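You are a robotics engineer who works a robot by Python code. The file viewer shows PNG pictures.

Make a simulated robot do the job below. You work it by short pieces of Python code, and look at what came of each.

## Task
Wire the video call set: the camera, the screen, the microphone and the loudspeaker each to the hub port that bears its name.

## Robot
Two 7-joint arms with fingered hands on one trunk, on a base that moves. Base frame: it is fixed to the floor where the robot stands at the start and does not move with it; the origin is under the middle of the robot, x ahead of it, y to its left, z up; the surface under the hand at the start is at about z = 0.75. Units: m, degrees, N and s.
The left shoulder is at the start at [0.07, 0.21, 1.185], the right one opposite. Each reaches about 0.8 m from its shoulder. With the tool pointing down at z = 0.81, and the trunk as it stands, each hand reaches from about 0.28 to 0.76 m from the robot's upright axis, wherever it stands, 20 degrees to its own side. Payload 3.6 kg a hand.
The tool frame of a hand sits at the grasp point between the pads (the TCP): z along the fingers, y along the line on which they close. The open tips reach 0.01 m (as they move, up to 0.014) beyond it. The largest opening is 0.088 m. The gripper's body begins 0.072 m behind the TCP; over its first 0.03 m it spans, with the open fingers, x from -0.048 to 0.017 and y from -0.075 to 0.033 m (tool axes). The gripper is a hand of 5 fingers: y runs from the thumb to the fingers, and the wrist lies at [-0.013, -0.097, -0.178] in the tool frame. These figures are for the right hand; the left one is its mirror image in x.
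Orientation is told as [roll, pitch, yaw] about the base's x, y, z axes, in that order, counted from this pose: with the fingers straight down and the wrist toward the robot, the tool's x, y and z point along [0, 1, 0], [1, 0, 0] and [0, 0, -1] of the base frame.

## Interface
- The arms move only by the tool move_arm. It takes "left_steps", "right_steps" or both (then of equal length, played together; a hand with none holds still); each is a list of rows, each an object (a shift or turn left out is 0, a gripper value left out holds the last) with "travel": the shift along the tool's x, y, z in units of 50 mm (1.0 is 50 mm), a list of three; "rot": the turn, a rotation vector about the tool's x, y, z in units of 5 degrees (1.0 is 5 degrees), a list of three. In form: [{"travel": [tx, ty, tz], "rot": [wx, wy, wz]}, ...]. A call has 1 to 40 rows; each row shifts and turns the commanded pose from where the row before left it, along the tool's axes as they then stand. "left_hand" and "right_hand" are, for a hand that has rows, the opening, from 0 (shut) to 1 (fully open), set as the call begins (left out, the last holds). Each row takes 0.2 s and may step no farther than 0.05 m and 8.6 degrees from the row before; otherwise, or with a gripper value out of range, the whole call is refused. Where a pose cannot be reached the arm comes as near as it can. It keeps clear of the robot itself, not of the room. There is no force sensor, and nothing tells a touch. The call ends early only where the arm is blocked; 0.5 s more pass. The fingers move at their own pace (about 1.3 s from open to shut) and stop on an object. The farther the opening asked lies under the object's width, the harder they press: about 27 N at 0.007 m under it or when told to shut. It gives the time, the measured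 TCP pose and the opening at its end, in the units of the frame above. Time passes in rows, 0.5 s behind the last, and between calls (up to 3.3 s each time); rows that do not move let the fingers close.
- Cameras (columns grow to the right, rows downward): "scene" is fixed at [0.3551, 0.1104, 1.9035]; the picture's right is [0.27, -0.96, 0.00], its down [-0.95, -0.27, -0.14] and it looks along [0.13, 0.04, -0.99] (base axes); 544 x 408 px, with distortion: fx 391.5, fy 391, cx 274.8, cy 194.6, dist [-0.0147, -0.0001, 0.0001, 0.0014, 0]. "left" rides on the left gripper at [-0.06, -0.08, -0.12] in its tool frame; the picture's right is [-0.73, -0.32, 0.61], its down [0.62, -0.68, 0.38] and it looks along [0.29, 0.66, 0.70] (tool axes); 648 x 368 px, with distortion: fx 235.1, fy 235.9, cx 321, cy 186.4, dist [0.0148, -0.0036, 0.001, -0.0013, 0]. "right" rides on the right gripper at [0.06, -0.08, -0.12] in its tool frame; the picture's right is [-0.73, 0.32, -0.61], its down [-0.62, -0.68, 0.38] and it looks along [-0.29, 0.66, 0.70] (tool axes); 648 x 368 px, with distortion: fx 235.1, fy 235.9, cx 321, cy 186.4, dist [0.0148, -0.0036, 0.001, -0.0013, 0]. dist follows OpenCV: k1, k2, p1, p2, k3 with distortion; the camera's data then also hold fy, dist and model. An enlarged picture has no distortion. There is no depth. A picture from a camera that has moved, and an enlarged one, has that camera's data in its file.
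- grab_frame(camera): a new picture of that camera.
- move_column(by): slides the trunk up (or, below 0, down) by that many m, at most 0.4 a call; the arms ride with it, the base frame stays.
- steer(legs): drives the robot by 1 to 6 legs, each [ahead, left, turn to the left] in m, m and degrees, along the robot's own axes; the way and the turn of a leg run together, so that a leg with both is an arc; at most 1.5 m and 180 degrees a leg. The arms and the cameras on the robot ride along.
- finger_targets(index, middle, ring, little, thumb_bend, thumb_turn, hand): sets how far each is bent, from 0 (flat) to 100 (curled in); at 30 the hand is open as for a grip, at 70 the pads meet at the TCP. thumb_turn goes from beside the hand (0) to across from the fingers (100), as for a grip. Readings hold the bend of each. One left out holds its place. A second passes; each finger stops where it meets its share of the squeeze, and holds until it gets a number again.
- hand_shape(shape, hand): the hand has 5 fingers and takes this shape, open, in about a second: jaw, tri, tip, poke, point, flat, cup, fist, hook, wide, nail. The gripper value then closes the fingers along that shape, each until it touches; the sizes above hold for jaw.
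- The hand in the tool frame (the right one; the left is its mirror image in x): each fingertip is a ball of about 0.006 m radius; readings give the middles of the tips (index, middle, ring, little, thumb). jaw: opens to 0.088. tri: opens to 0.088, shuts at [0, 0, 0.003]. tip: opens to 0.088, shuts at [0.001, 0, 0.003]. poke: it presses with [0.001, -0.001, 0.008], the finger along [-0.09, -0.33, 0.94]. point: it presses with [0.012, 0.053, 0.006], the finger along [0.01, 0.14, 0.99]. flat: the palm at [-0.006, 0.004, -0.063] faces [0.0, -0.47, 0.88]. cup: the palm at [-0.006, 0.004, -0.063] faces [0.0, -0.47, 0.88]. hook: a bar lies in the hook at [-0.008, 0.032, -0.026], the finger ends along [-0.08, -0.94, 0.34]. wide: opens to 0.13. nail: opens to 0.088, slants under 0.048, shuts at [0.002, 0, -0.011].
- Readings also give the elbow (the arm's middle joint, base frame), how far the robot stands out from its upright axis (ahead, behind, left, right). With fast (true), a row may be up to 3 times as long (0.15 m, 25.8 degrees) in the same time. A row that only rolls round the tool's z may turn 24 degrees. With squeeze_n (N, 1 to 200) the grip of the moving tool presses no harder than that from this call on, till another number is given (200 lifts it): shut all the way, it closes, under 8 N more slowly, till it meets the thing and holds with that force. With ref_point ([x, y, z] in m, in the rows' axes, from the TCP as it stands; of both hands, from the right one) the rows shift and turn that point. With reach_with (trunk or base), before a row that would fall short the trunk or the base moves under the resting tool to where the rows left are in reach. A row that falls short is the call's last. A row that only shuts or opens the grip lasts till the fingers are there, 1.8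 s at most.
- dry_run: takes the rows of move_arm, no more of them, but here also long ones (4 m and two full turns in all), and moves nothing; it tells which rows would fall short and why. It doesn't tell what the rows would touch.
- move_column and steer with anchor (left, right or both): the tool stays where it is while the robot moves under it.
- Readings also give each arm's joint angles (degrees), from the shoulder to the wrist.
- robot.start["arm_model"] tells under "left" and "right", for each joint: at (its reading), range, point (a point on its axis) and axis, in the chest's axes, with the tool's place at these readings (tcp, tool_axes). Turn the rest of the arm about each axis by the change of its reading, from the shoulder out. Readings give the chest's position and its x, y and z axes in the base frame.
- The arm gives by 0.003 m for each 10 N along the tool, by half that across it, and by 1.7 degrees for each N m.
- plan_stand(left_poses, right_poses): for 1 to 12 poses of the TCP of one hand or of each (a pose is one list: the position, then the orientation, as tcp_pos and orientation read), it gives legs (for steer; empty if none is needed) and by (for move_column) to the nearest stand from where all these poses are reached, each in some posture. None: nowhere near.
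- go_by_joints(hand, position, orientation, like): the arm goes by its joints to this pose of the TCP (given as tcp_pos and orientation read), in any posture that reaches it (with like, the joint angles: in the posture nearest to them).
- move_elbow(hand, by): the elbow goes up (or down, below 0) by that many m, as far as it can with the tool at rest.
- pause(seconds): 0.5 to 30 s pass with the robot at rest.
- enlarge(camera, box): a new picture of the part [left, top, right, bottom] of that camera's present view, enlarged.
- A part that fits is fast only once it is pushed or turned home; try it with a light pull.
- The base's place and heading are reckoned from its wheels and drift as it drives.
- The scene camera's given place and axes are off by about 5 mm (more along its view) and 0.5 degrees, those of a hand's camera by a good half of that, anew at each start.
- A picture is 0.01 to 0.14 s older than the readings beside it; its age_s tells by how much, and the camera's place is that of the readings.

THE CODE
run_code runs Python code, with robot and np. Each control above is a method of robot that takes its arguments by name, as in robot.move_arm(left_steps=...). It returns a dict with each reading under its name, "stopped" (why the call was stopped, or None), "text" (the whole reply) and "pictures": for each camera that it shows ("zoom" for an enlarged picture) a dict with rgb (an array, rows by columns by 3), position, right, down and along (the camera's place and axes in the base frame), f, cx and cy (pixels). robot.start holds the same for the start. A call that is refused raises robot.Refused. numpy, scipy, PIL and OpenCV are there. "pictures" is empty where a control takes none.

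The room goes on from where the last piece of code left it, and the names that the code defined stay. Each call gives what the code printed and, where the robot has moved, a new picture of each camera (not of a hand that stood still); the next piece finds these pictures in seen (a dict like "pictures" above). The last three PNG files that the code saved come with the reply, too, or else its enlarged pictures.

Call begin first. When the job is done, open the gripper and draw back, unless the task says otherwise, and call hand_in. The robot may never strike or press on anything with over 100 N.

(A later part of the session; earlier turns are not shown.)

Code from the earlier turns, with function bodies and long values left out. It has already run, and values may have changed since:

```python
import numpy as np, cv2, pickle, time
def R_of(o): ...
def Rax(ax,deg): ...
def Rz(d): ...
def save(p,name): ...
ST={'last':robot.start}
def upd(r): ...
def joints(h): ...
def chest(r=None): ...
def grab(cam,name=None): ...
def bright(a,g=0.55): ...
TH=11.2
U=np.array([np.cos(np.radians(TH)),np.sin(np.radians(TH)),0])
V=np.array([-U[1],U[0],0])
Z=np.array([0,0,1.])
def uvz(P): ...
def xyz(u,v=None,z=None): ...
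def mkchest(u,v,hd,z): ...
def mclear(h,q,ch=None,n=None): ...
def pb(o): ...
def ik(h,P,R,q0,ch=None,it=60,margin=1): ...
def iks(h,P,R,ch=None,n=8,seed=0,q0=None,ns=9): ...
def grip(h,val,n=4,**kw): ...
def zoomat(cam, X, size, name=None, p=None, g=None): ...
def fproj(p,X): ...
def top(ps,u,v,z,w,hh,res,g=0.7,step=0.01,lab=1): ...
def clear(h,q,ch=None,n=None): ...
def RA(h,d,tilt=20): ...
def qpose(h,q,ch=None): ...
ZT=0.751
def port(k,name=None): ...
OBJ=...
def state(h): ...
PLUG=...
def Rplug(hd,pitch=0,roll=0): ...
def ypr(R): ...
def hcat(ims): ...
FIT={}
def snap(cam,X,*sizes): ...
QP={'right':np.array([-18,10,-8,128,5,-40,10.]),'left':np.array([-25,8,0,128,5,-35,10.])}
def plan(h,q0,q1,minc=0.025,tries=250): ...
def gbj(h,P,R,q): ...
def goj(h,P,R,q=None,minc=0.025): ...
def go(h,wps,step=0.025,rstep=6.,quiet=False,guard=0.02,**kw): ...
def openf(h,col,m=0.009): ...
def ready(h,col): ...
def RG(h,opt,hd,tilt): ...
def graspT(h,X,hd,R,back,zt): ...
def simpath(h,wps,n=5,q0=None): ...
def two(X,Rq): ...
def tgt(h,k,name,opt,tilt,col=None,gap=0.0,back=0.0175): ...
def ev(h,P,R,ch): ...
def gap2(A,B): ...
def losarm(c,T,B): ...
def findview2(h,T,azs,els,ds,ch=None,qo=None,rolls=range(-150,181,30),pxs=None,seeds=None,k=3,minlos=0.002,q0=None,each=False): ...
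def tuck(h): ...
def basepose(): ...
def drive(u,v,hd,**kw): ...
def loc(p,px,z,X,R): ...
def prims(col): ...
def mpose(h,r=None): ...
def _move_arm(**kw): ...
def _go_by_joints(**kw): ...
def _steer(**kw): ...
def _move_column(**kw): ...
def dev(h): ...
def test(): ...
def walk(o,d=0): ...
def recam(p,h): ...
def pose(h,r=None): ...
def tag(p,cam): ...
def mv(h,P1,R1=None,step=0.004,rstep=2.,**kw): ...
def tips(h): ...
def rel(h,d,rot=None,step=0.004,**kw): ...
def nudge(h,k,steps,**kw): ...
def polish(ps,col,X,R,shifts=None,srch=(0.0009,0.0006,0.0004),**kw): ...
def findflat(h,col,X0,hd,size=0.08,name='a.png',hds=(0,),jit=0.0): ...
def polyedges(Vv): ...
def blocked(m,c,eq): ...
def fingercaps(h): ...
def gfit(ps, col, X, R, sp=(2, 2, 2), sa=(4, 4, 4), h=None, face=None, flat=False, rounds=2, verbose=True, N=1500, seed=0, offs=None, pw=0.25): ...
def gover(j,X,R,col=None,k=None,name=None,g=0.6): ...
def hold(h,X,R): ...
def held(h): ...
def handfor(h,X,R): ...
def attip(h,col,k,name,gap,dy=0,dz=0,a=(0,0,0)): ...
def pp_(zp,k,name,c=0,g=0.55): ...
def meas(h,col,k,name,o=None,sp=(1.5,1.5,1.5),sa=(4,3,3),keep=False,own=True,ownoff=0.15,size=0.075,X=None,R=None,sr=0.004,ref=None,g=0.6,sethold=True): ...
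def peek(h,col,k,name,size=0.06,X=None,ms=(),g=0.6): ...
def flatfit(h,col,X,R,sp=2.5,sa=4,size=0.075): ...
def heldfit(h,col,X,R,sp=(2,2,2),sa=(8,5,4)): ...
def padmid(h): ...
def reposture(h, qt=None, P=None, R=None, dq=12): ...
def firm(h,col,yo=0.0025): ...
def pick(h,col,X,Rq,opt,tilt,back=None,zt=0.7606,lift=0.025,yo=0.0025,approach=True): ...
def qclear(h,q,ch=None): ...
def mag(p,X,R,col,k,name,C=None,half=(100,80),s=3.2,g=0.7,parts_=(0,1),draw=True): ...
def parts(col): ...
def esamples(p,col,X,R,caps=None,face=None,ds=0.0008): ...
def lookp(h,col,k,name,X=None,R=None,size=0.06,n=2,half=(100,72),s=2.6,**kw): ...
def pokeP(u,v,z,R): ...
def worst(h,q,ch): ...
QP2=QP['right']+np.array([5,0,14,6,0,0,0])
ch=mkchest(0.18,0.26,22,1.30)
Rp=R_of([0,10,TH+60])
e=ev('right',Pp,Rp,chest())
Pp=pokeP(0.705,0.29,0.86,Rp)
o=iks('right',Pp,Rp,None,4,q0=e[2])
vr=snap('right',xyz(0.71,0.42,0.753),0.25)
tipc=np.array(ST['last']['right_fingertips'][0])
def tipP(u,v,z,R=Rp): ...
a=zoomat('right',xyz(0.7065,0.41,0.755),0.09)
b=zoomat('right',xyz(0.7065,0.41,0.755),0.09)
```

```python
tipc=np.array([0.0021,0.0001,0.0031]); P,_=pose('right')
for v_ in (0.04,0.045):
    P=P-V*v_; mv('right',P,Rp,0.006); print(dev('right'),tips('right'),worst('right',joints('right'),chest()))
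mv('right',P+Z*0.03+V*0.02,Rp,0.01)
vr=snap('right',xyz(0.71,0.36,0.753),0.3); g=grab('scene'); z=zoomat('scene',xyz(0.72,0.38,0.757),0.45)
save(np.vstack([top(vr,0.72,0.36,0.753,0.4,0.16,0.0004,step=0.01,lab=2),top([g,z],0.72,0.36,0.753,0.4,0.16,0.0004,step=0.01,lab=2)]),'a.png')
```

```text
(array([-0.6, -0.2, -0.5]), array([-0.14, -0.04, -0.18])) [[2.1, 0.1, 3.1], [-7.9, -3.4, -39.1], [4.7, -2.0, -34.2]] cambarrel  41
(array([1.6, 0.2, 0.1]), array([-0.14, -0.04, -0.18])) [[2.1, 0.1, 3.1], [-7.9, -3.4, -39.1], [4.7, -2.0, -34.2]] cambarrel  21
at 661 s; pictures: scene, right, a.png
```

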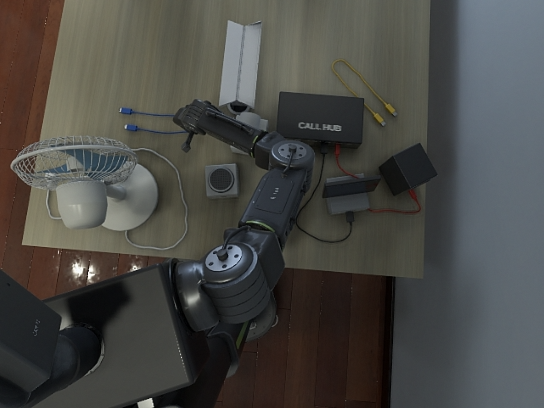

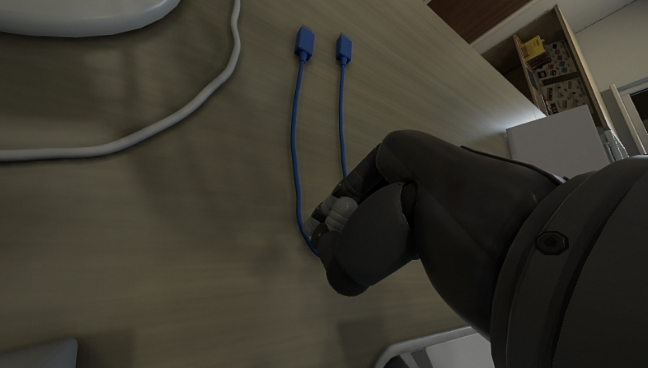

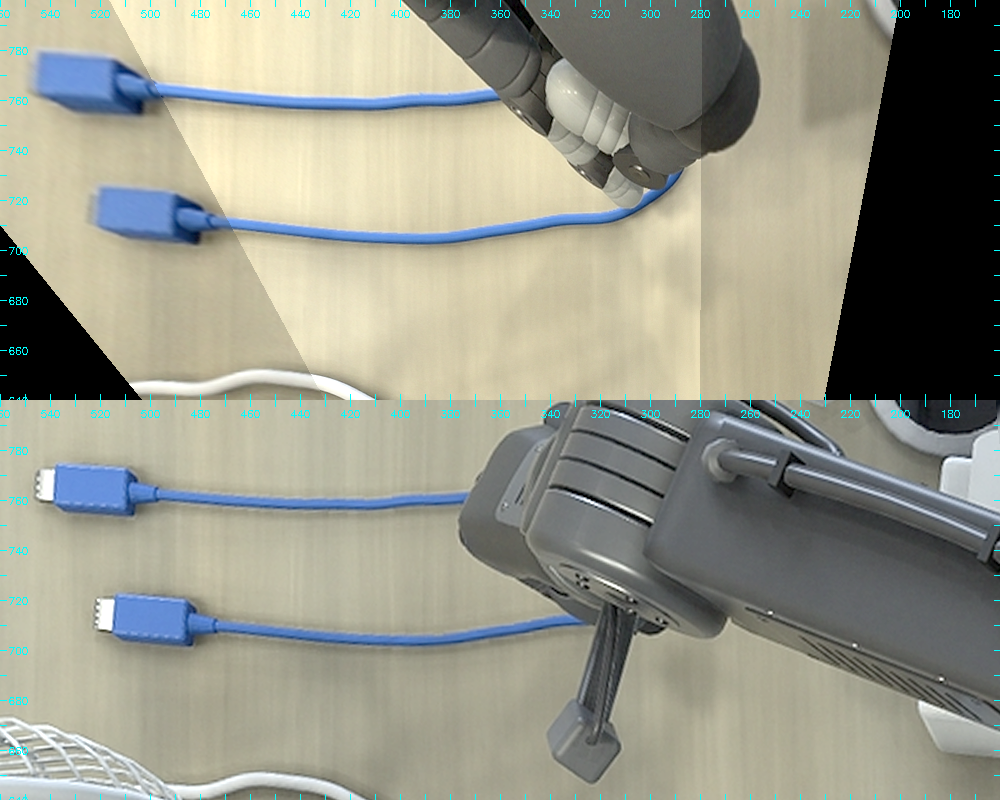

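```python
Rq_=R_of([0,6,TH+35])
go('right',[(xyz(0.705,0.35,0.80),Rq_)])
upd(robot.hand_shape(shape='tip',hand='right')); grip('right',0.2,1); print(ST['last']['right_fingertips'])
simpath('right',[(xyz(0.7045,0.39,0.761),Rq_),(xyz(0.7045,0.285,0.761),Rq_)])
go('right',[(xyz(0.7045,0.39,0.775),Rq_)]); mv('right',xyz(0.7045,0.39,0.761),Rq_,0.003); print(dev('right'))
a=zoomat('right',xyz(0.7045,0.39,0.755),0.09)
grip('right',0.0,1,squeeze_n=10); print(dev('right'),tips('right'),ST['last']['right_gripper_width']); b=zoomat('right',xyz(0.7045,0.39,0.755),0.09)
mv('right',xyz(0.7045,0.35,0.761),Rq_,0.008); print(dev('right'),tips('right'))
save(hcat([bright(a),bright(b)]),'a.png')
```

```text
right at uvz [0.705 0.35  0.8  ] err mm [-0.  0.  0.] q [ 35.  28. -66.  81.  24. -52.  43.] (0.038, 'fanhead')
[[-0.0003, 0.015, 0.0031], [-0.0067, -0.0033, -0.0395], [-0.0209, -0.0065, -0.0462], [-0.0295, -0.0069, -0.0522], [0.0, -0.0145, 0.0022]]
[0.704 0.39  0.761] [ 36.  18. -67.  64.  21. -46.  43.] m35 (0.027, 'fanhead') err 0.0000
[0.704 0.285 0.761] [ 30.  35. -66.  79.  24. -42.  42.] m39 (0.02, 'cambarrel') err 0.0000
right at uvz [0.7045 0.39   0.775 ] err mm [ 0. -0. -0.] q [ 36.  20. -66.  69.  21. -49.  43.] (0.022, 'fanhead')
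(array([ 0.2, -0. ,  0.8]), array([-0., -0.,  0.]))
(array([ 1. , -0. ,  1.6]), array([-0., -0.,  0.])) [[1.8, 1.9, 3.1], [-6.7, -3.3, -39.5], [0.3, -4.7, 3.4]] 0.0002
(array([ 0.8, -0.8,  0.3]), array([0., 0., 0.])) [[2.8, -2.1, 2.4], [-8.1, -1.1, -47.4], [-4.7, -0.7, 1.6]]
at 671 s; pictures: scene, right, a.png
```

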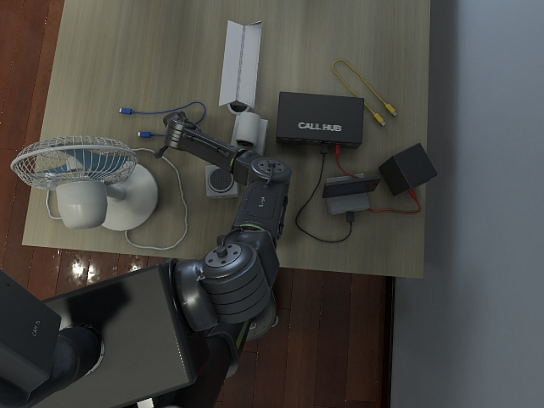

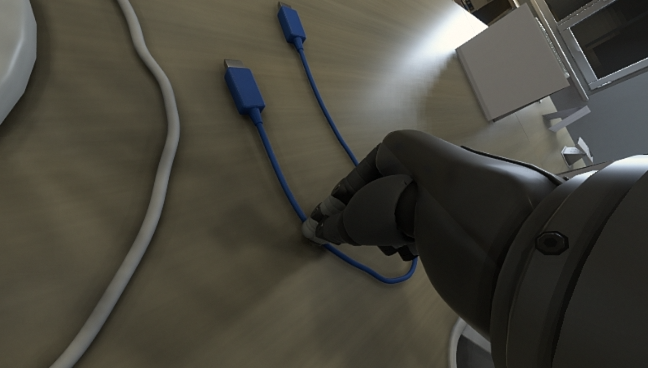

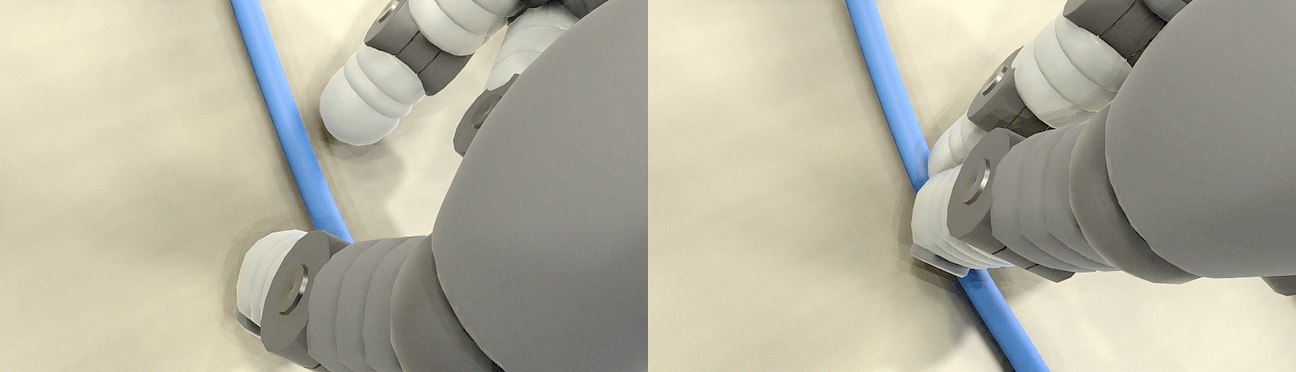

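```python
mv('right',xyz(0.7045,0.288,0.7608),Rq_,0.008); print(dev('right'),tips('right'),worst('right',joints('right'),chest()))
grip('right',0.2,1); mv('right',xyz(0.7045,0.30,0.785),Rq_,0.01)
vr=snap('right',xyz(0.71,0.36,0.753),0.25); g=grab('scene'); z=zoomat('scene',xyz(0.72,0.38,0.757),0.45)
save(np.vstack([top(vr,0.72,0.36,0.753,0.4,0.16,0.0004,step=0.01,lab=2),top([g,z],0.75,0.36,0.753,0.4,0.2,0.0004,step=0.01,lab=2)]),'a.png')
```

```text
(array([-0.7, -0.7,  0.1]), array([0., 0., 0.])) [[2.8, -2.1, 2.4], [-8.1, -1.1, -47.4], [-4.7, -0.7, 1.6]] cambarrel  20
at 678 s; pictures: scene, right, a.png
```

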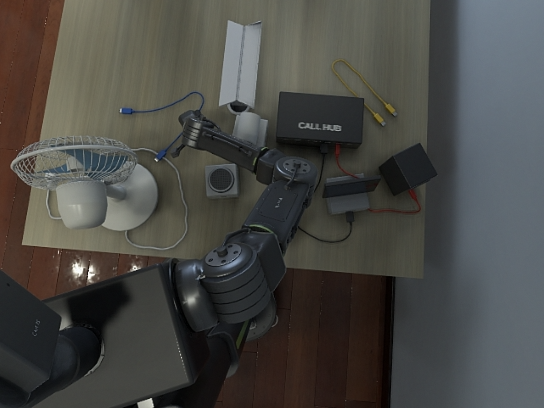

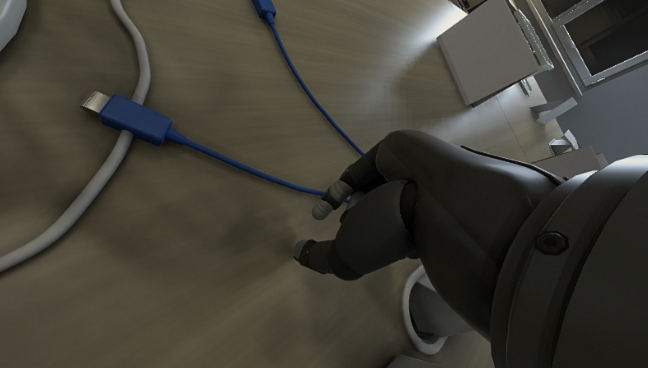

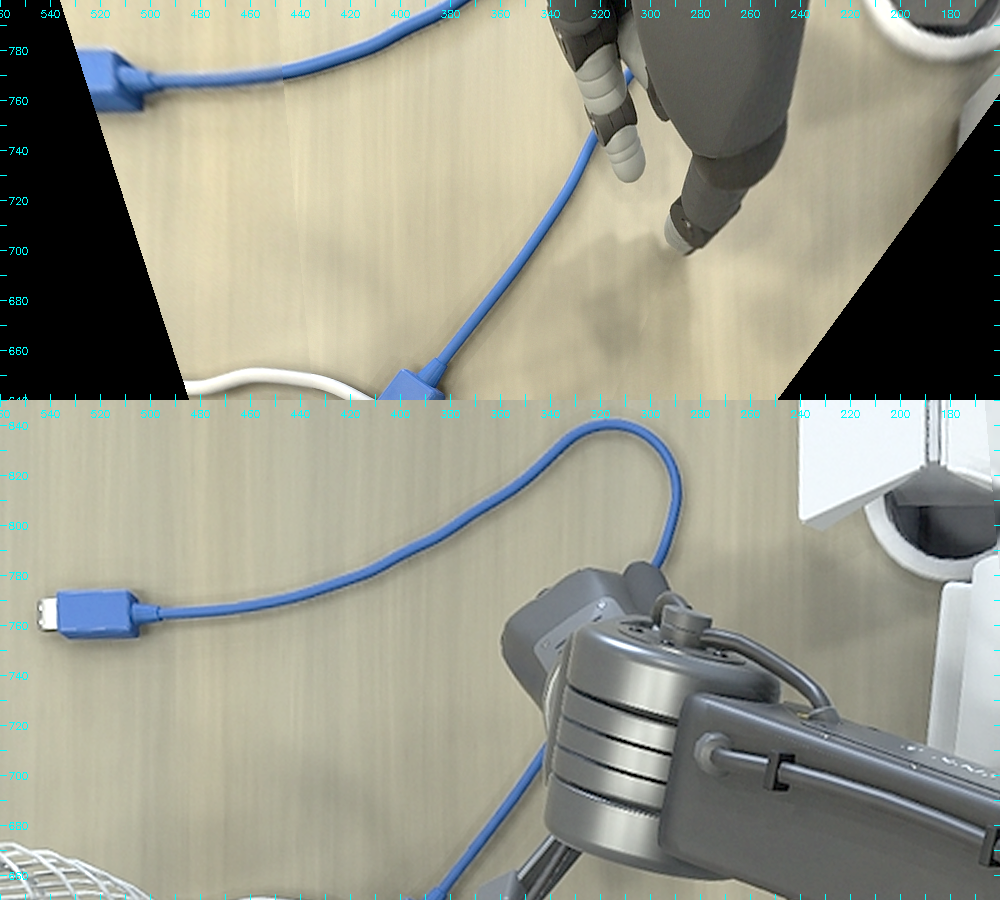

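```python
Rq_=R_of([0,6,TH+55]); simpath('right',[(xyz(0.69,0.33,0.81),Rq_),(xyz(0.68,0.367,0.761),Rq_),(xyz(0.70,0.305,0.761),R_of([0,6,TH+70]))])
go('right',[(xyz(0.70,0.33,0.81),Rq_)])
vr=snap('right',xyz(0.66,0.37,0.753),0.2); save(top(vr,0.67,0.35,0.753,0.26,0.2,0.0003,step=0.01,lab=2),'a.png')
```

```text
[0.69 0.33 0.81] [ 39.  36. -72.  85.  39. -43.  21.] m38 (0.047, 'plate') err 0.0000
[0.68  0.367 0.761] [ 38.  25. -73.  71.  36. -38.  21.] m43 (0.049, 'fanhead') err 0.0000
[0.7   0.305 0.761] [ 43.  34. -81.  69.  66. -30. -13.] m51 (0.021, 'cambarrel') err 0.0000
right at uvz [0.7  0.33 0.81] err mm [ 0. -0. -0.] q [ 39.  36. -71.  83.  41. -43.  19.] (0.068, 'cambarrel')
at 680 s; pictures: scene, right, a.png
```

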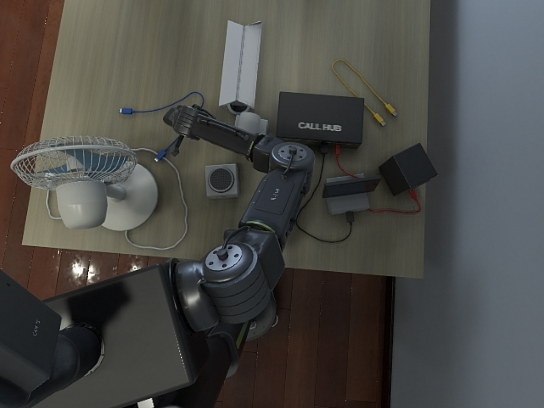

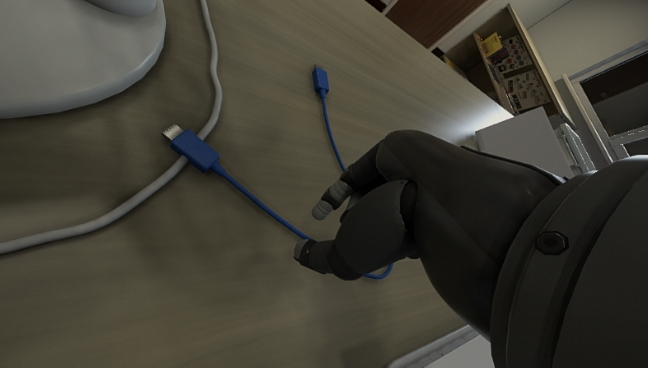

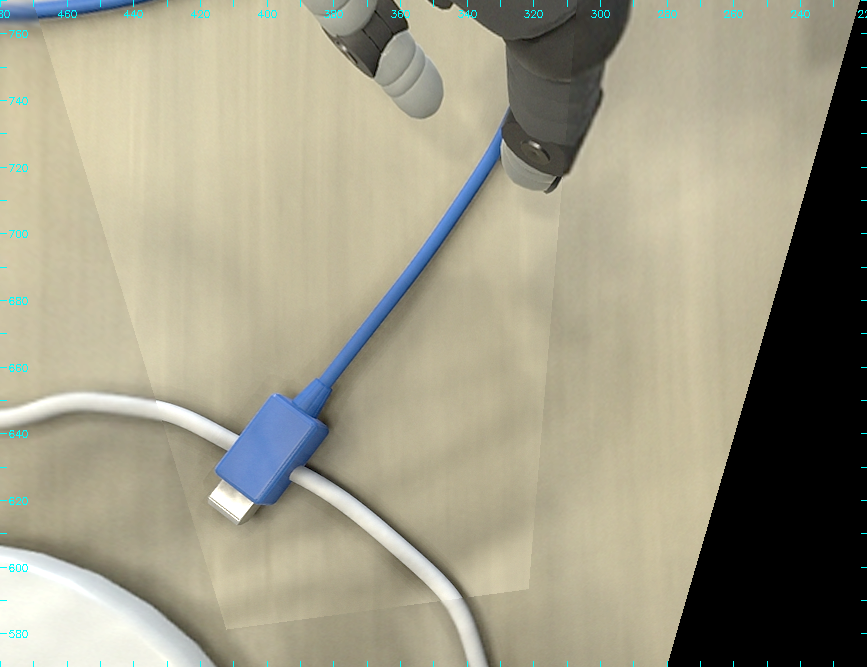

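```python
Xg=xyz(0.623,0.403,0.762); z1=zoomat('right',Xg+U*0.01,0.07); zs_=zoomat('scene',Xg+U*0.01,0.1)
PLUG['blue'].update(r=0.0015,c=0.0008,BL=0.03)
def fitdims(ps,col,X,R,keys,steps=(-0.001,-0.0005,0,0.0005,0.001),**kw):
    for k in keys:
        v0=PLUG[col][k]; sc=[]
        for d in steps:
            PLUG[col][k]=v0+d; gfit(ps,col,X,R,verbose=False,N=250,**kw); sc.append(FIT['score']/sum(FIT['n'])*100)
        PLUG[col][k]=v0+steps[int(np.argmax(sc))]; print(k,np.round(sc,1),PLUG[col][k])
X,R=gfit([z1,zs_],'blue',Xg,Rplug(146),(3,3,2),(8,8,6),offs=[0.01,1.5],N=1000)
save(hcat([gover(0,X,R),gover(1,X,R)]),'a.png')
for tilt in (5,10,15):
    Rg=RA('right',ypr(R)[0],tilt); Pg=graspT('right',X,ypr(R)[0],Rg,0.0165,X[2]+0.006)
    for dz in (0,0.03):
        q,e,_=ik('right',Pg+Z*dz,Rg,joints('right')); print(tilt,dz,q.round(0),round(e,4),{k:round(v,3) for k,v in clear('right',q).items() if v<0.06})
```

```text
gfit 438 [212, 283] [0.623  0.4068 0.7535] [143.2   1.8   6.8] moved [ 2.1 -3.1 -8.5] [ 6.7 -1.9 -2.7] offs [ 0.  -0.  -0.4  1.3]
5 0 [ 31.  25. -70.  76.  25. -34.  31.] 0.0 {'fanhead': 0.032, 'fanbase': 0.026, 'table': -0.001}
5 0.03 [ 32.  27. -70.  84.  26. -39.  33.] 0.0 {'fanhead': 0.017, 'fanbase': 0.026, 'table': 0.029}
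10 0 [ 32.  25. -71.  74.  35. -31.  26.] 0.0 {'fanhead': 0.044, 'fanbase': 0.027, 'table': -0.001, 'mic': 0.059, 'cambarrel': 0.052}
10 0.03 [ 33.  28. -70.  82.  35. -36.  28.] 0.0 {'fanhead': 0.029, 'fanbase': 0.027, 'table': 0.029}
15 0 [ 33.  26. -72.  72.  48. -27.  19.] 0.0 {'fanhead': 0.058, 'fanbase': 0.028, 'table': -0.001, 'mic': 0.055, 'cambarrel': 0.04}
15 0.03 [ 33.  29. -70.  79.  45. -32.  23.] 0.0 {'fanhead': 0.041, 'fanbase': 0.028, 'table': 0.029, 'cambarrel': 0.055}
at 680 s; pictures: a.png
```

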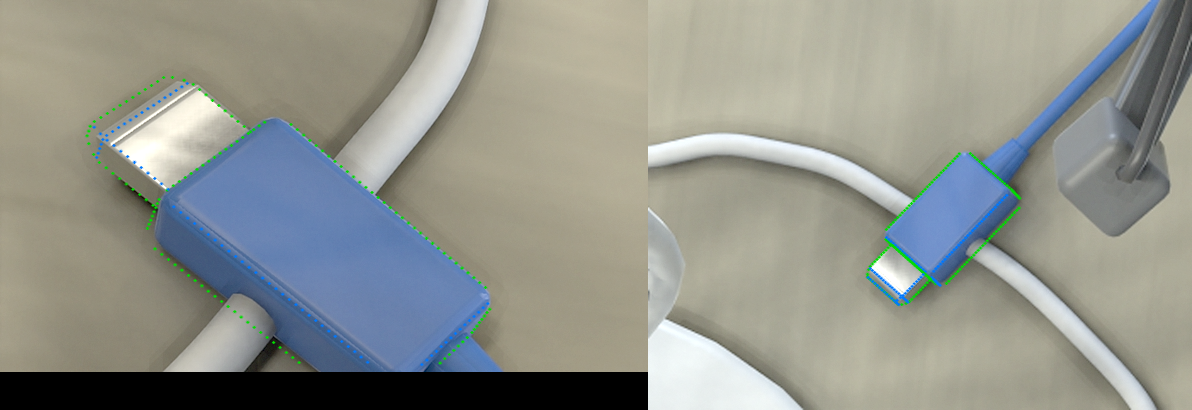

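```python
z1=zoomat('right',X-R[:,0]*0.012,0.085)
PLUG['blue'].update(L=0.009,h=0.009)
X,R=gfit([z1],'blue',np.r_[X[:2],ZT+PLUG['blue']['h']/2],Rplug(143.5),(2,2,1),(1,1,3),flat=True,N=600)
def gdims(ps,col,X,R,keys,flat=True):
    from scipy.optimize import minimize
    LG=[np.log(np.asarray(p['rgb']).astype(np.float32)+8) for p in ps]; GG=[]
    for lg in LG:
        b=cv2.GaussianBlur(lg,(0,0),1.6); GG.append(np.concatenate([cv2.Sobel(b,cv2.CV_32F,1,0)*0.5,cv2.Sobel(b,cv2.CV_32F,0,1)*0.5],2))
    d0={k:PLUG[col][k] for k in keys}
    def f(x):
        for k,a in zip(keys,x[3:]): PLUG[col][k]=d0[k]+a/1000
        X1=X+R@np.array([x[0],x[1],0])/1000; X1[2]=ZT+PLUG[col]['h']/2; R1=Rz(x[2]*2)@R; t=0
        for p,G in zip(ps,GG):
            S=esamples(p,col,X1,R1,ds=0.0012); uv=fproj(p,X1+S[:,:3]@R1.T).astype(np.float32)[None]
            gx=cv2.remap(np.ascontiguousarray(G[...,:3]),uv[...,0],uv[...,1],cv2.INTER_LINEAR)[0]; gy=cv2.remap(np.ascontiguousarray(G[...,3:]),uv[...,0],uv[...,1],cv2.INTER_LINEAR)[0]
            gn=np.sqrt(((gx*S[:,3,None]+gy*S[:,4,None])**2).mean(-1)); t+=(np.log1p(gn/0.08)*S[:,5]).sum()/S[:,5].sum()
        return -t
    n=3+len(keys); s=minimize(f,np.zeros(n),method='Nelder-Mead',options=dict(initial_simplex=np.r_[np.zeros((1,n)),np.eye(n)*0.5],maxfev=350)); f(s.x)
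    print(-s.fun,s.x[:3].round(2),{k:round(PLUG[col][k]*1000,2) for k in keys})
    X1=X+R@np.array([s.x[0],s.x[1],0])/1000; X1[2]=ZT+PLUG[col]['h']/2; return X1,Rz(s.x[2]*2)@R
X,R=gdims([z1],'blue',X,R,['w','h','L','tw','th','BL'])
X,R=gfit([z1],'blue',X,R,(0.5,0.5,1),(1,1,1),flat=True,N=400)
save(cv2.resize(gover(0,X,R),None,fx=1.8,fy=1.8),'a.png')
```

```text
gfit 226 [238] [0.623  0.4058 0.7555] [141.9   0.    0. ] moved [-0.6  0.8  0. ] [ 0.  -0.  -1.6] offs 
1.5402734229237829 [ 0.32 -0.    0.23] {'w': np.float64(18.02), 'h': np.float64(8.64), 'L': np.float64(8.4), 'tw': np.float64(11.53), 'th': np.float64(4.79), 'BL': np.float64(29.8)}
gfit 275 [248] [0.6227 0.406  0.7553] [142.3   0.    0. ] moved [ 0. -0.  0.] [ 0.   0.  -0.1] offs
at 680 s; pictures: a.png
```

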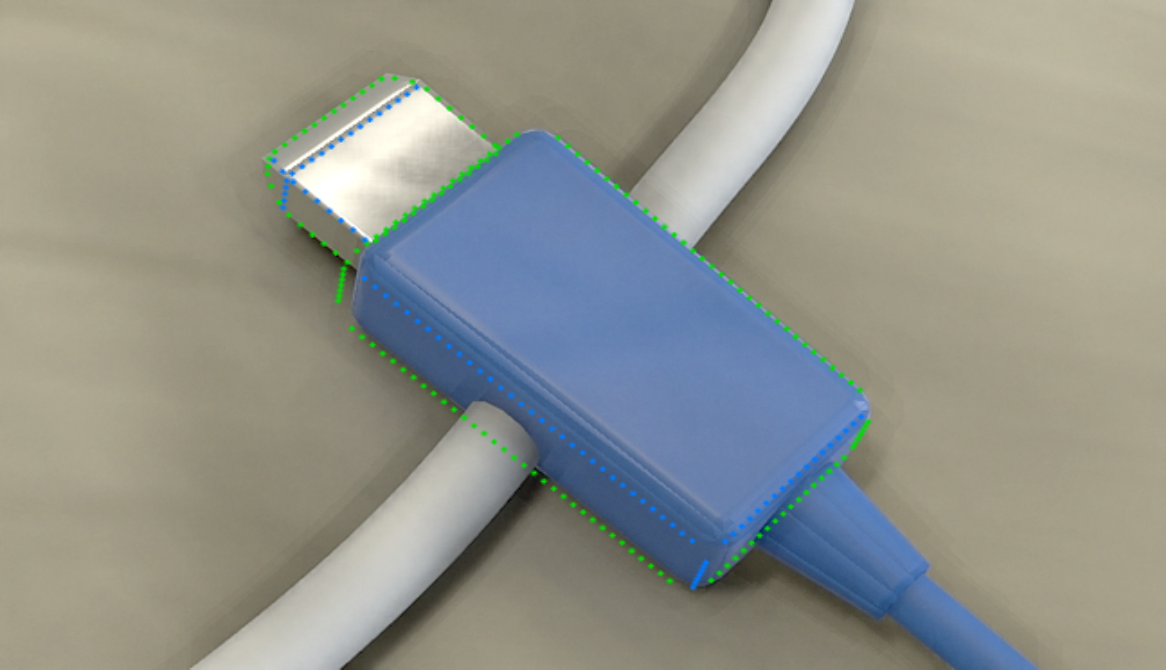

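```python
zs_=zoomat('scene',X-R[:,0]*0.012,0.1); X0_,R0b=X.copy(),R.copy(); res_=[]
for w_,h_ in ((0.016,0.011),(0.0165,0.010),(0.017,0.010),(0.017,0.009),(0.018,0.009),(0.018,0.010)):
    PLUG['blue'].update(w=w_,h=h_,L=0.009,tw=0.012,th=0.0045,BL=0.03)
    X,R=gfit([z1,zs_],'blue',np.r_[X0_[:2],ZT+h_/2],R0b,(1,1,1),(1,1,1.5),flat=True,N=300,offs=[0.001,1.5],verbose=False)
    res_.append((FIT['score'],w_,h_,X,R,np.vstack([gover(0,X,R),np.pad(gover(1,X,R),((0,0),(52,52),(0,0)))[50:350]]))); print(w_,h_,round(FIT['score']),FIT['n'],uvz(X))
res_.sort(key=lambda t:-t[0]); save(hcat([res_[0][5],res_[1][5]]),'a.png')
```

```text
0.016 0.011 547 [241, 256] [0.623  0.4052 0.7565]
0.0165 0.01 551 [235, 252] [0.6231 0.4055 0.756 ]
0.017 0.01 554 [238, 254] [0.6231 0.4056 0.756 ]
0.017 0.009 546 [235, 252] [0.6231 0.4059 0.7555]
0.018 0.009 513 [238, 254] [0.623  0.4058 0.7555]
0.018 0.01 480 [241, 256] [0.623  0.4055 0.756 ]
at 680 s; pictures: a.png
```

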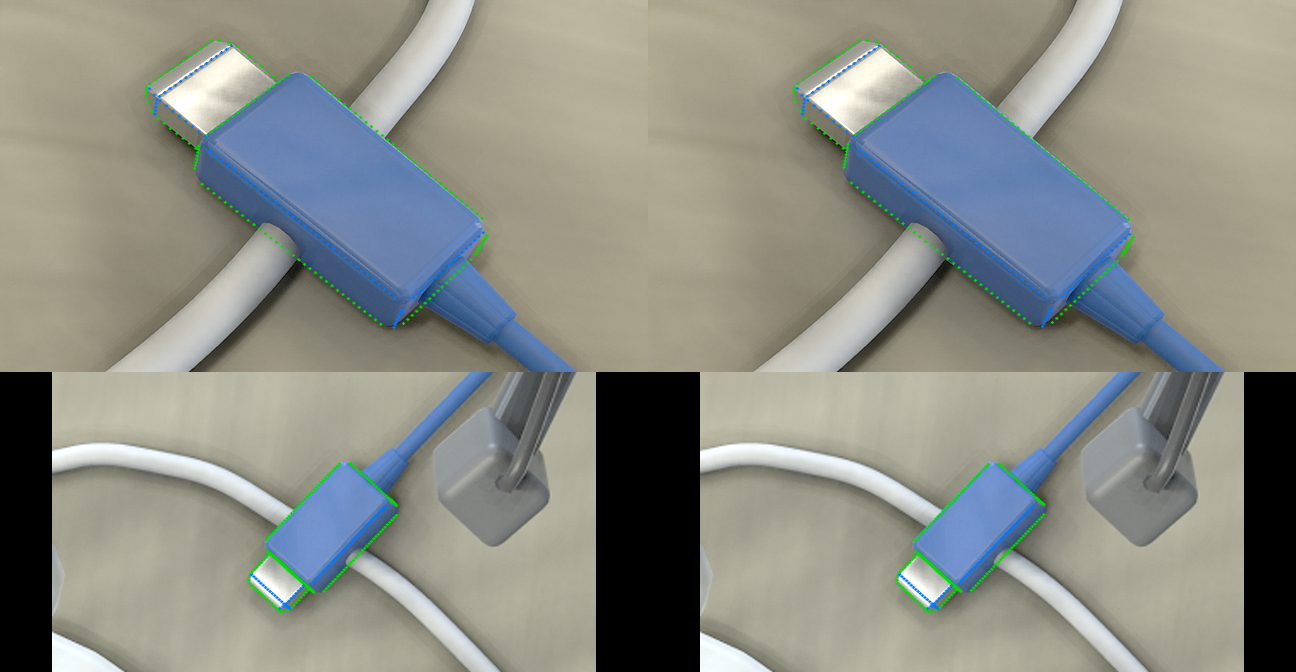

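```python
PLUG['blue'].update(w=0.0165,h=0.0098); XB,RB=res_[0][3],res_[0][4]; XB[2]=ZT+0.0049
def tgt2(h,k,name,opt,tilt,roll,gap=0.0,back=0.0175):
    hd=OBJ[k][2]; d=Rz(hd)@U; R=RG(h,opt,hd,tilt); sg=np.sign(np.cross(d,R[:,1])[2])  # roll: thumb side down
    R=Rax(d,roll*sg)@R
    if (R[:,1]@Z)<0: R=Rax(d,-2*roll*sg)@R
    return port(k,name)-d*(gap+back)-R@np.array([0,0,0.0065]),R
def allc(h,q,ch,skip=('table',)):
    cl=clear(h,q,ch,11); cl2=clear(h,q,ch)
    for k in ('fanhead','fanmotor','fanbase','wall'): cl[k]=cl2[k]
    cl.pop('table'); k=min(cl,key=cl.get); return '%s %.0f'%(k,cl[k]*1000)
QQ={}
for h,sts in (('right',[(0.18,0.26,22),(0.16,0.33,10),(0.14,0.36,20),(0.1,0.38,10)]),('left',[(0.10,-0.05,-16),(0.13,-0.08,-10),(0.06,-0.12,-10),(0.12,-0.1,0)])):
  for st in sts:
    ch=mkchest(*st,1.395); s=''
    for k,tilt in (('cam',13),('mic',8)):
        for roll in (0,10):
            e=ev(h,*tgt2(h,k,None,'A',tilt,roll),ch); s+=' | %s r%d '%(k,roll)+('m%2.0f %s'%(e[0],allc(h,e[2],ch)) if e else '--')
            if e: QQ[h,st,k,roll]=e[2]
    print(h,st,s)
```

```text
right (0.18, 0.26, 22)  | cam r0 m 7 cambarrel 3 | cam r10 m 4 cambarrel 7 | mic r0 m 5 mic 35 | mic r10 m 1 fanhead 22
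right (0.16, 0.33, 10)  | cam r0 m11 cambarrel 3 | cam r10 m10 cambarrel 7 | mic r0 m 9 mic 35 | mic r10 m 5 fanhead 22
right (0.14, 0.36, 20)  | cam r0 m14 cambarrel 3 | cam r10 m13 cambarrel 7 | mic r0 m10 mic 35 | mic r10 m 9 fanhead 22
right (0.1, 0.38, 10)  | cam r0 m18 cambarrel 3 | cam r10 -- | mic r0 m12 mic 35 | mic r10 m 9 fanhead 22
left (0.1, -0.05, -16)  | cam r0 m18 cambarrel 3 | cam r10 m17 cambarrel 7 | mic r0 m10 mic 35 | mic r10 m 8 mic 29
left (0.13, -0.08, -10)  | cam r0 m19 cambarrel 3 | cam r10 m16 cambarrel 7 | mic r0 m11 mic 35 | mic r10 m 9 mic 29
left (0.06, -0.12, -10)  | cam r0 m20 cambarrel 3 | cam r10 -- | mic r0 m15 mic 35 | mic r10 m14 mic 29
left (0.12, -0.1, 0)  | cam r0 m20 cambarrel 3 | cam r10 m15 cambarrel 7 | mic r0 m12 mic 35 | mic r10 m10 mic 29
at 680 s; pictures: none, as the robot has not moved
```

```python
ready('right','blue'); openf('right','blue',0.006)
hd=ypr(RB)[0]; Rg=RA('right',hd,10); Pg=graspT('right',XB,hd,Rg,0.0165,0.7606)
simpath('right',[(xyz(0.66,0.36,0.79),Rg),(Pg+Z*0.02,Rg),(Pg,Rg)])
go('right',[(xyz(0.66,0.36,0.79),Rg),(Pg+Z*0.022,Rg)],step=0.015)
X2,R2,i0=flatfit('right','blue',XB,RB,1.5,2)
X,R=pick('right','blue',X2,R2,'A',10,approach=False,lift=0.015,zt=0.7608)
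X,R,i1=heldfit('right','blue',X,R,(2,0.5,2),(8,4,4)); save(hcat([i0,i1]),'a.png'); print(worst('right',joints('right'),chest()))
```

```text
fing 53.9 55.3 [53.0, 53.0, 100.0, 100.0, 56.0, 100.0] [[4.4, 25.5, 2.9], [-8.9, 24.4, 3.4], [-0.5, -22.8, 3.1]]
[0.66 0.36 0.79] [ 33.  33. -69.  82.  41. -33.  23.] m48 (0.044, 'cambarrel') err 0.0000
[0.637 0.395 0.781] [ 31.  27. -68.  80.  34. -35.  27.] m46 (0.027, 'fanbase') err 0.0001
[0.637 0.395 0.761] [ 31.  25. -69.  75.  35. -31.  26.] m48 (0.027, 'fanbase') err 0.0001
right at uvz [0.6367 0.3952 0.7826] err mm [-0. -0. -0.] q [ 32.  28. -69.  81.  34. -35.  28.] (0.034, 'fanhead')
gfit 266 [219] [0.6229 0.4063 0.7559] [142.8   0.    0. ] moved [ 0.6 -0.4 -0. ] [ 0.  -0.   0.1] offs 
down (array([-0.3,  0.2,  2. ]), array([ 0.02, -0.14, -0.03])) [[5.2, 22.5, 2.9], [-9.4, 20.4, 3.1], [-0.8, -21.3, 3.4]]
fing 63.9 61.8 [63.0, 63.0, 100.0, 100.0, 62.0, 100.0] [[4.8, 14.2, 3.0], [-9.0, 12.6, 2.3], [1.2, -16.4, 2.6]]
fing 70.0 64.7 [64.0, 66.0, 100.0, 100.0, 63.0, 100.0] [[4.6, 9.4, 5.4], [-8.8, 8.8, 4.4], [1.0, -15.9, 2.3]]
(array([-0.5, -0.4,  2.4]), array([ 0.1 , -0.2 , -0.03]))
right rel [ 0.  0. 15.] -> [0.638  0.3979 0.7758] dev (array([-0.2,  0.7, -0.5]), array([ 0.02, -0.14, -0.03]))
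[[4.3, 7.6, 5.7], [-9.7, 7.0, 4.0], [0.4, -17.9, 2.6]]
gfit 243 [209] [0.6218 0.402  0.7662] [140.3  -5.7  -1.4] moved [-1.7  1.  -2.7] [-1.3  5.7 -2.5] offs 
in tool [13.5 -6.6 12.2]
fanbase  25
at 693 s; pictures: scene, right, a.png
```

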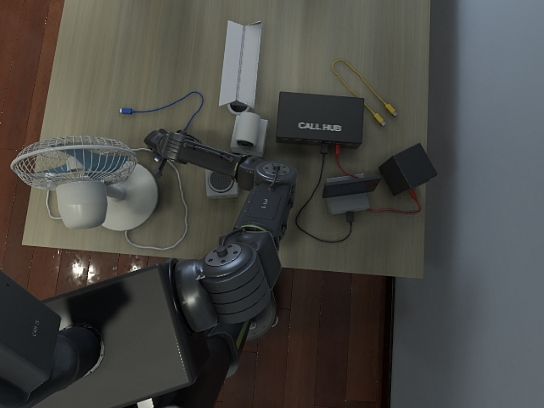

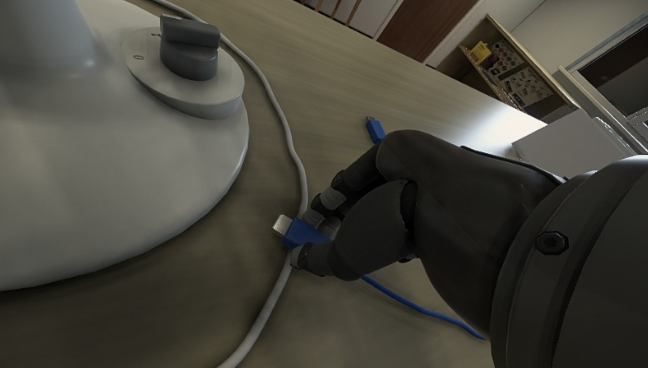

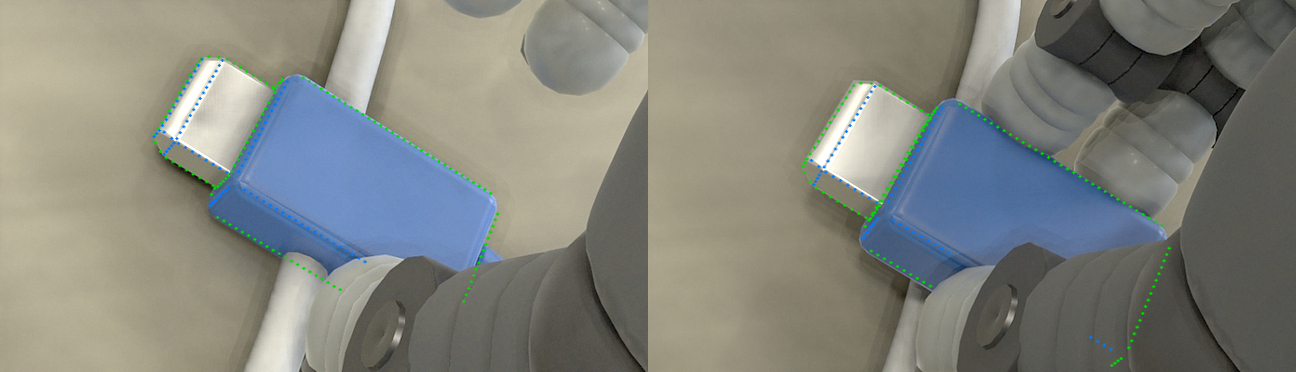

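```python
W1=[handfor('right',xyz(0.635,0.34,0.80),Rplug(138,0)),handfor('right',xyz(0.65,0.29,0.90),Rplug(125,15)),handfor('right',xyz(0.68,0.28,1.03),Rplug(105,40)),handfor('right',xyz(0.70,0.28,1.17),Rplug(90,60)),handfor('right',xyz(0.70,0.28,1.31),Rplug(85,75))]
q=simpath('right',W1,n=6)
go('right',W1[:3],step=0.015,rstep=4); print(tips('right'))
```

```text
[0.652 0.335 0.808] [ 33.  40. -70.  87.  50. -31.  22.] m50 (0.031, 'fanbase') err 0.0000
[0.666 0.28  0.904] [ 31.  58. -62. 103.  68. -28.  29.] m41 (0.042, 'cambarrel') err 0.0000
[0.692 0.265 1.026] [ 25.  70. -51. 114.  77. -13.  52.] m30 (0.06, 'cambarrel') err 0.0001
[0.707 0.265 1.16 ] [  0.  64. -11. 128.  46. -20.  98.] m16 (0.123, 'fanhead') err 0.0001
[0.706 0.268 1.297] [ 10.  54.   1. 136.  43. -34. 112.] m8 (0.149, 'fanhead') err 0.0000
right at uvz [0.6917 0.2652 1.0258] err mm [-0.  0. -0.] q [ 25.  72. -51. 115.  79. -12.  51.] (0.16, 'cambarrel')
[[5.2, 11.7, 5.1], [-10.4, 10.7, 5.0], [0.7, -13.4, 2.8]]
at 703 s; pictures: scene, right
```

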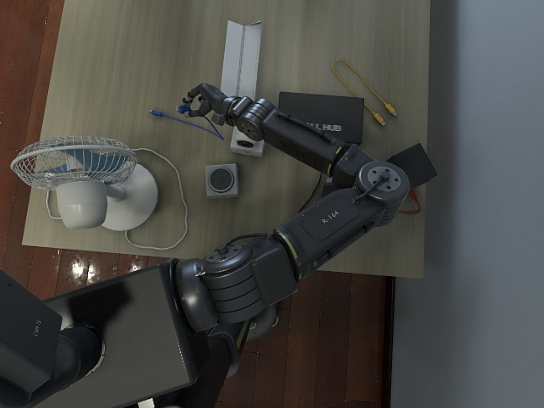

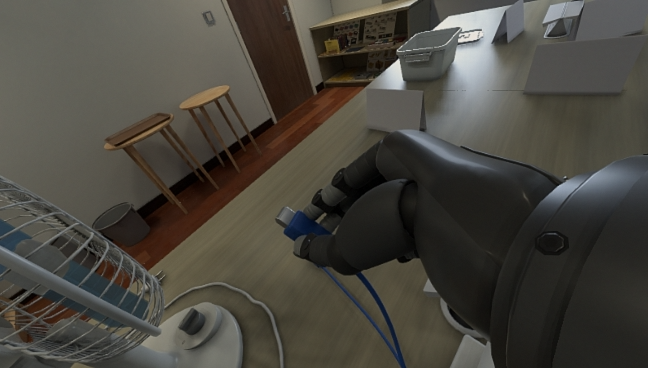

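```python
P,Rh=pose('right'); dz=1.375-chest()[0][2]
upd(robot.move_column(by=dz)); gbj('right',P+Z*dz,Rh,joints('right'))
W2=[handfor('right',xyz(0.71,0.30,1.2),Rplug(95,55))]
simpath('right',W2); go('right',W2,step=0.012,rstep=4); print(tips('right'))
g=grab('scene'); z=zoomat('scene',xyz(0.7,0.28,0.95),0.45); gr=grab('right')
save(hcat([bright(z,0.6),bright(gr,0.6)]),'a.png')
```

```text
[0.719 0.285 1.191] [ 14.  65. -29. 120.  55. -16.  85.] m24 (0.126, 'fanhead') err 0.0001
right at uvz [0.7188 0.2851 1.1915] err mm [-0. -0. -0.] q [ 12.  64. -27. 120.  54. -17.  85.] (0.23, 'fanhead')
[[5.2, 11.7, 5.1], [-10.4, 10.7, 5.0], [0.7, -13.4, 2.8]]
at 709 s; pictures: scene, right, left, a.png
```

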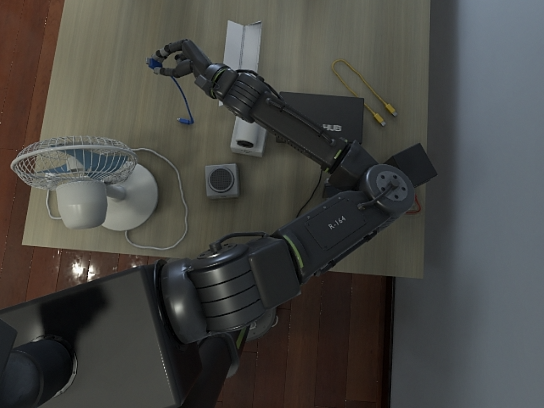

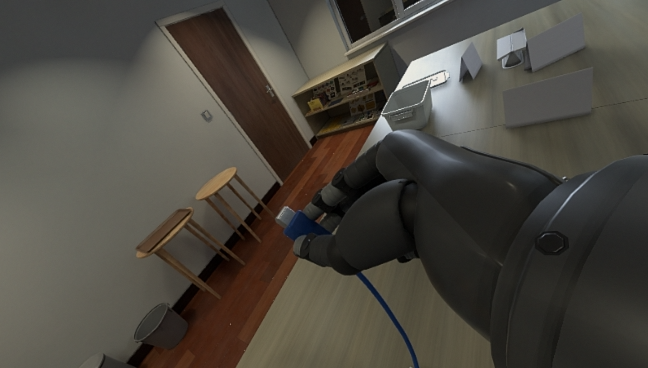

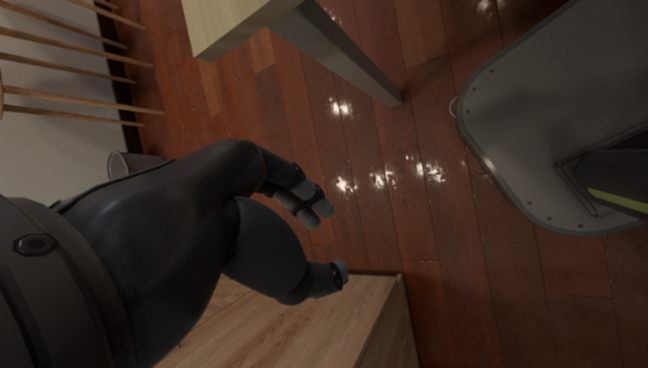

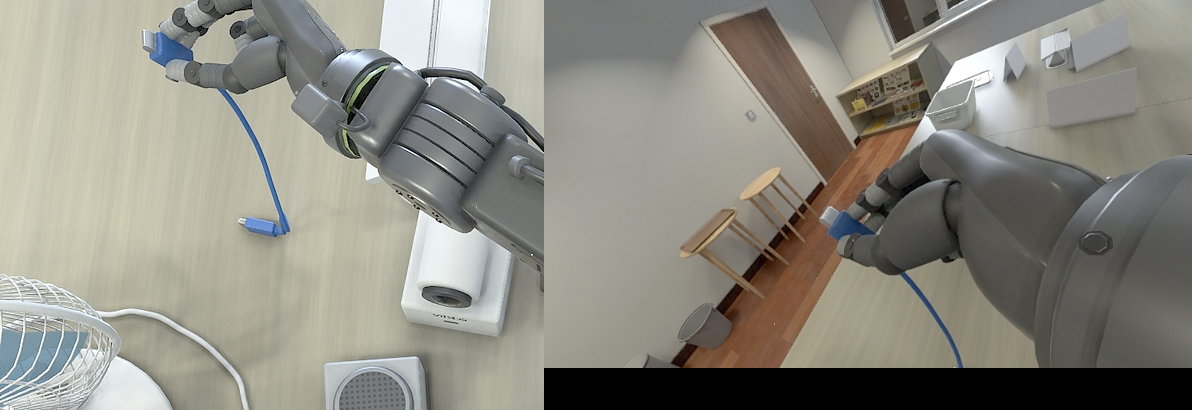

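```python
W3=[handfor('right',xyz(0.72,0.31,1.30),Rplug(90,65)),handfor('right',xyz(0.72,0.30,1.43),Rplug(85,78))]
q=simpath('right',W3); go('right',W3,step=0.012,rstep=4); print(tips('right'),mclear('right',joints('right'),mkchest(0.15,0.15,10,1.375)))
upd(robot.pause(seconds=2))
g=grab('scene'); z=zoomat('scene',xyz(0.7,0.28,1.05),0.5)
save(bright(z,0.6),'a.png')
```

```text
[0.727 0.296 1.289] [ 15.  56. -15. 126.  49. -28.  98.] m18 (0.157, 'fanhead') err 0.0000
[0.726 0.288 1.416] [ 25.  49.  -6. 131.  44. -41. 112.] m13 (0.206, 'fanhead') err 0.0000
right at uvz [0.7265 0.2883 1.416 ] err mm [0. 0. 0.] q [ 24.  49.  -5. 132.  44. -41. 112.] (0.234, 'screen')
[[5.2, 11.7, 5.1], [-10.4, 10.7, 5.0], [0.7, -13.4, 2.8]] (0.207, 'wall')
at 719 s; pictures: scene, right, a.png
```

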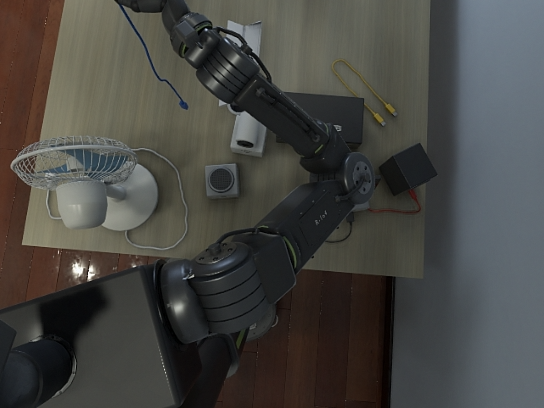

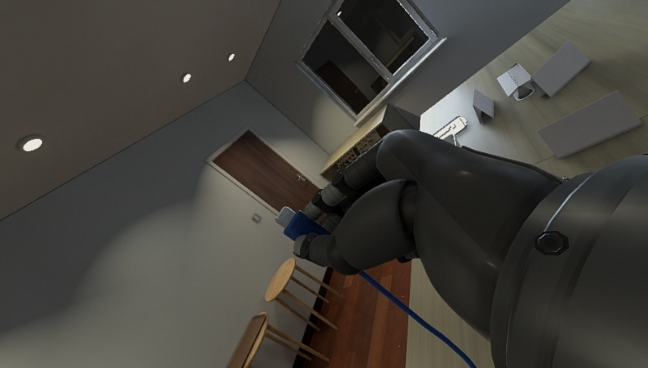

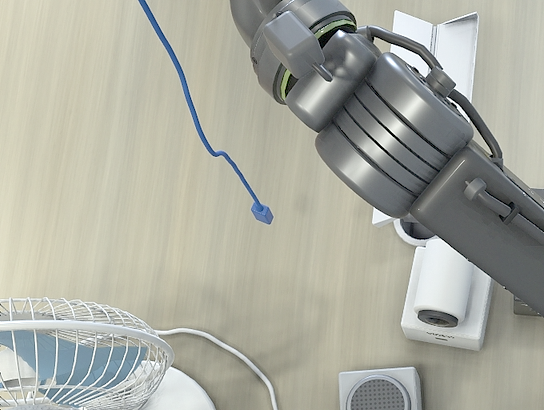

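```python
drive(0.158,0.15,10); upd(robot.pause(seconds=2)); P,Rh=mpose('right'); gbj('right',P,Rh,joints('right')); state('right'); print(tips('right'))
W4=[handfor('right',xyz(0.60,0.07,1.36),Rplug(85,75)),handfor('right',xyz(0.60,0.07,1.24),Rplug(80,65)),handfor('right',xyz(0.55,0.075,1.17),Rplug(70,55)),handfor('right',xyz(0.47,0.075,1.08),Rplug(60,45)),
    handfor('right',xyz(0.45,0.04,0.98),Rplug(45,30)),handfor('right',xyz(0.52,0.0,0.88),Rplug(25,15)),attip('right','blue','hub','CAM',55,10,10,(0,0,4))]
q=simpath('right',W4)
```

```text
base [0.1577 0.1509 9.8885] [0.1232, 0.1771, 21.2]
right uvz [0.6967 0.0637 1.4147] ori [93.7 -2.2 -4.1] w 0.0096 q [ 27.  58. -12. 132.  38. -34. 124.] clear (0.177, 'wall') arm (0.177, 'wall') chest z 1.376
[[5.2, 11.7, 5.1], [-10.4, 10.7, 5.0], [0.7, -13.4, 2.8]]
[0.606 0.058 1.347] [-14.  72.  10. 141.  42. -11. 121.] m3 (0.125, 'wall') err 0.0000
[0.605 0.055 1.229] [-21.  62.   0. 138.  28. -13. 111.] m6 (0.127, 'wall') err 0.0000
[0.552 0.058 1.161] [-34.  47.  -2. 143.   3. -23. 111.] m1 (0.149, 'wall') err 0.0156
[0.468 0.057 1.074] [-54.  26. -11. 143. -35. -22. 116.] m1 (0.184, 'screen') err 0.0211
[0.443 0.022 0.979] [-57.  10. -12. 134. -48. -30. 113.] m9 (0.14, 'screen') err 0.0032
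[ 0.507 -0.014  0.884] [-36.  -1.  -9. 115. -47. -52. 108.] m22 (0.047, 'screen') err 0.0000
[ 0.619 -0.048  0.802] [ -0.  -7.   5.  77. -43. -69. 112.] m12 (0.001, 'screen') err 0.0000
at 729 s; pictures: scene, right, left
```

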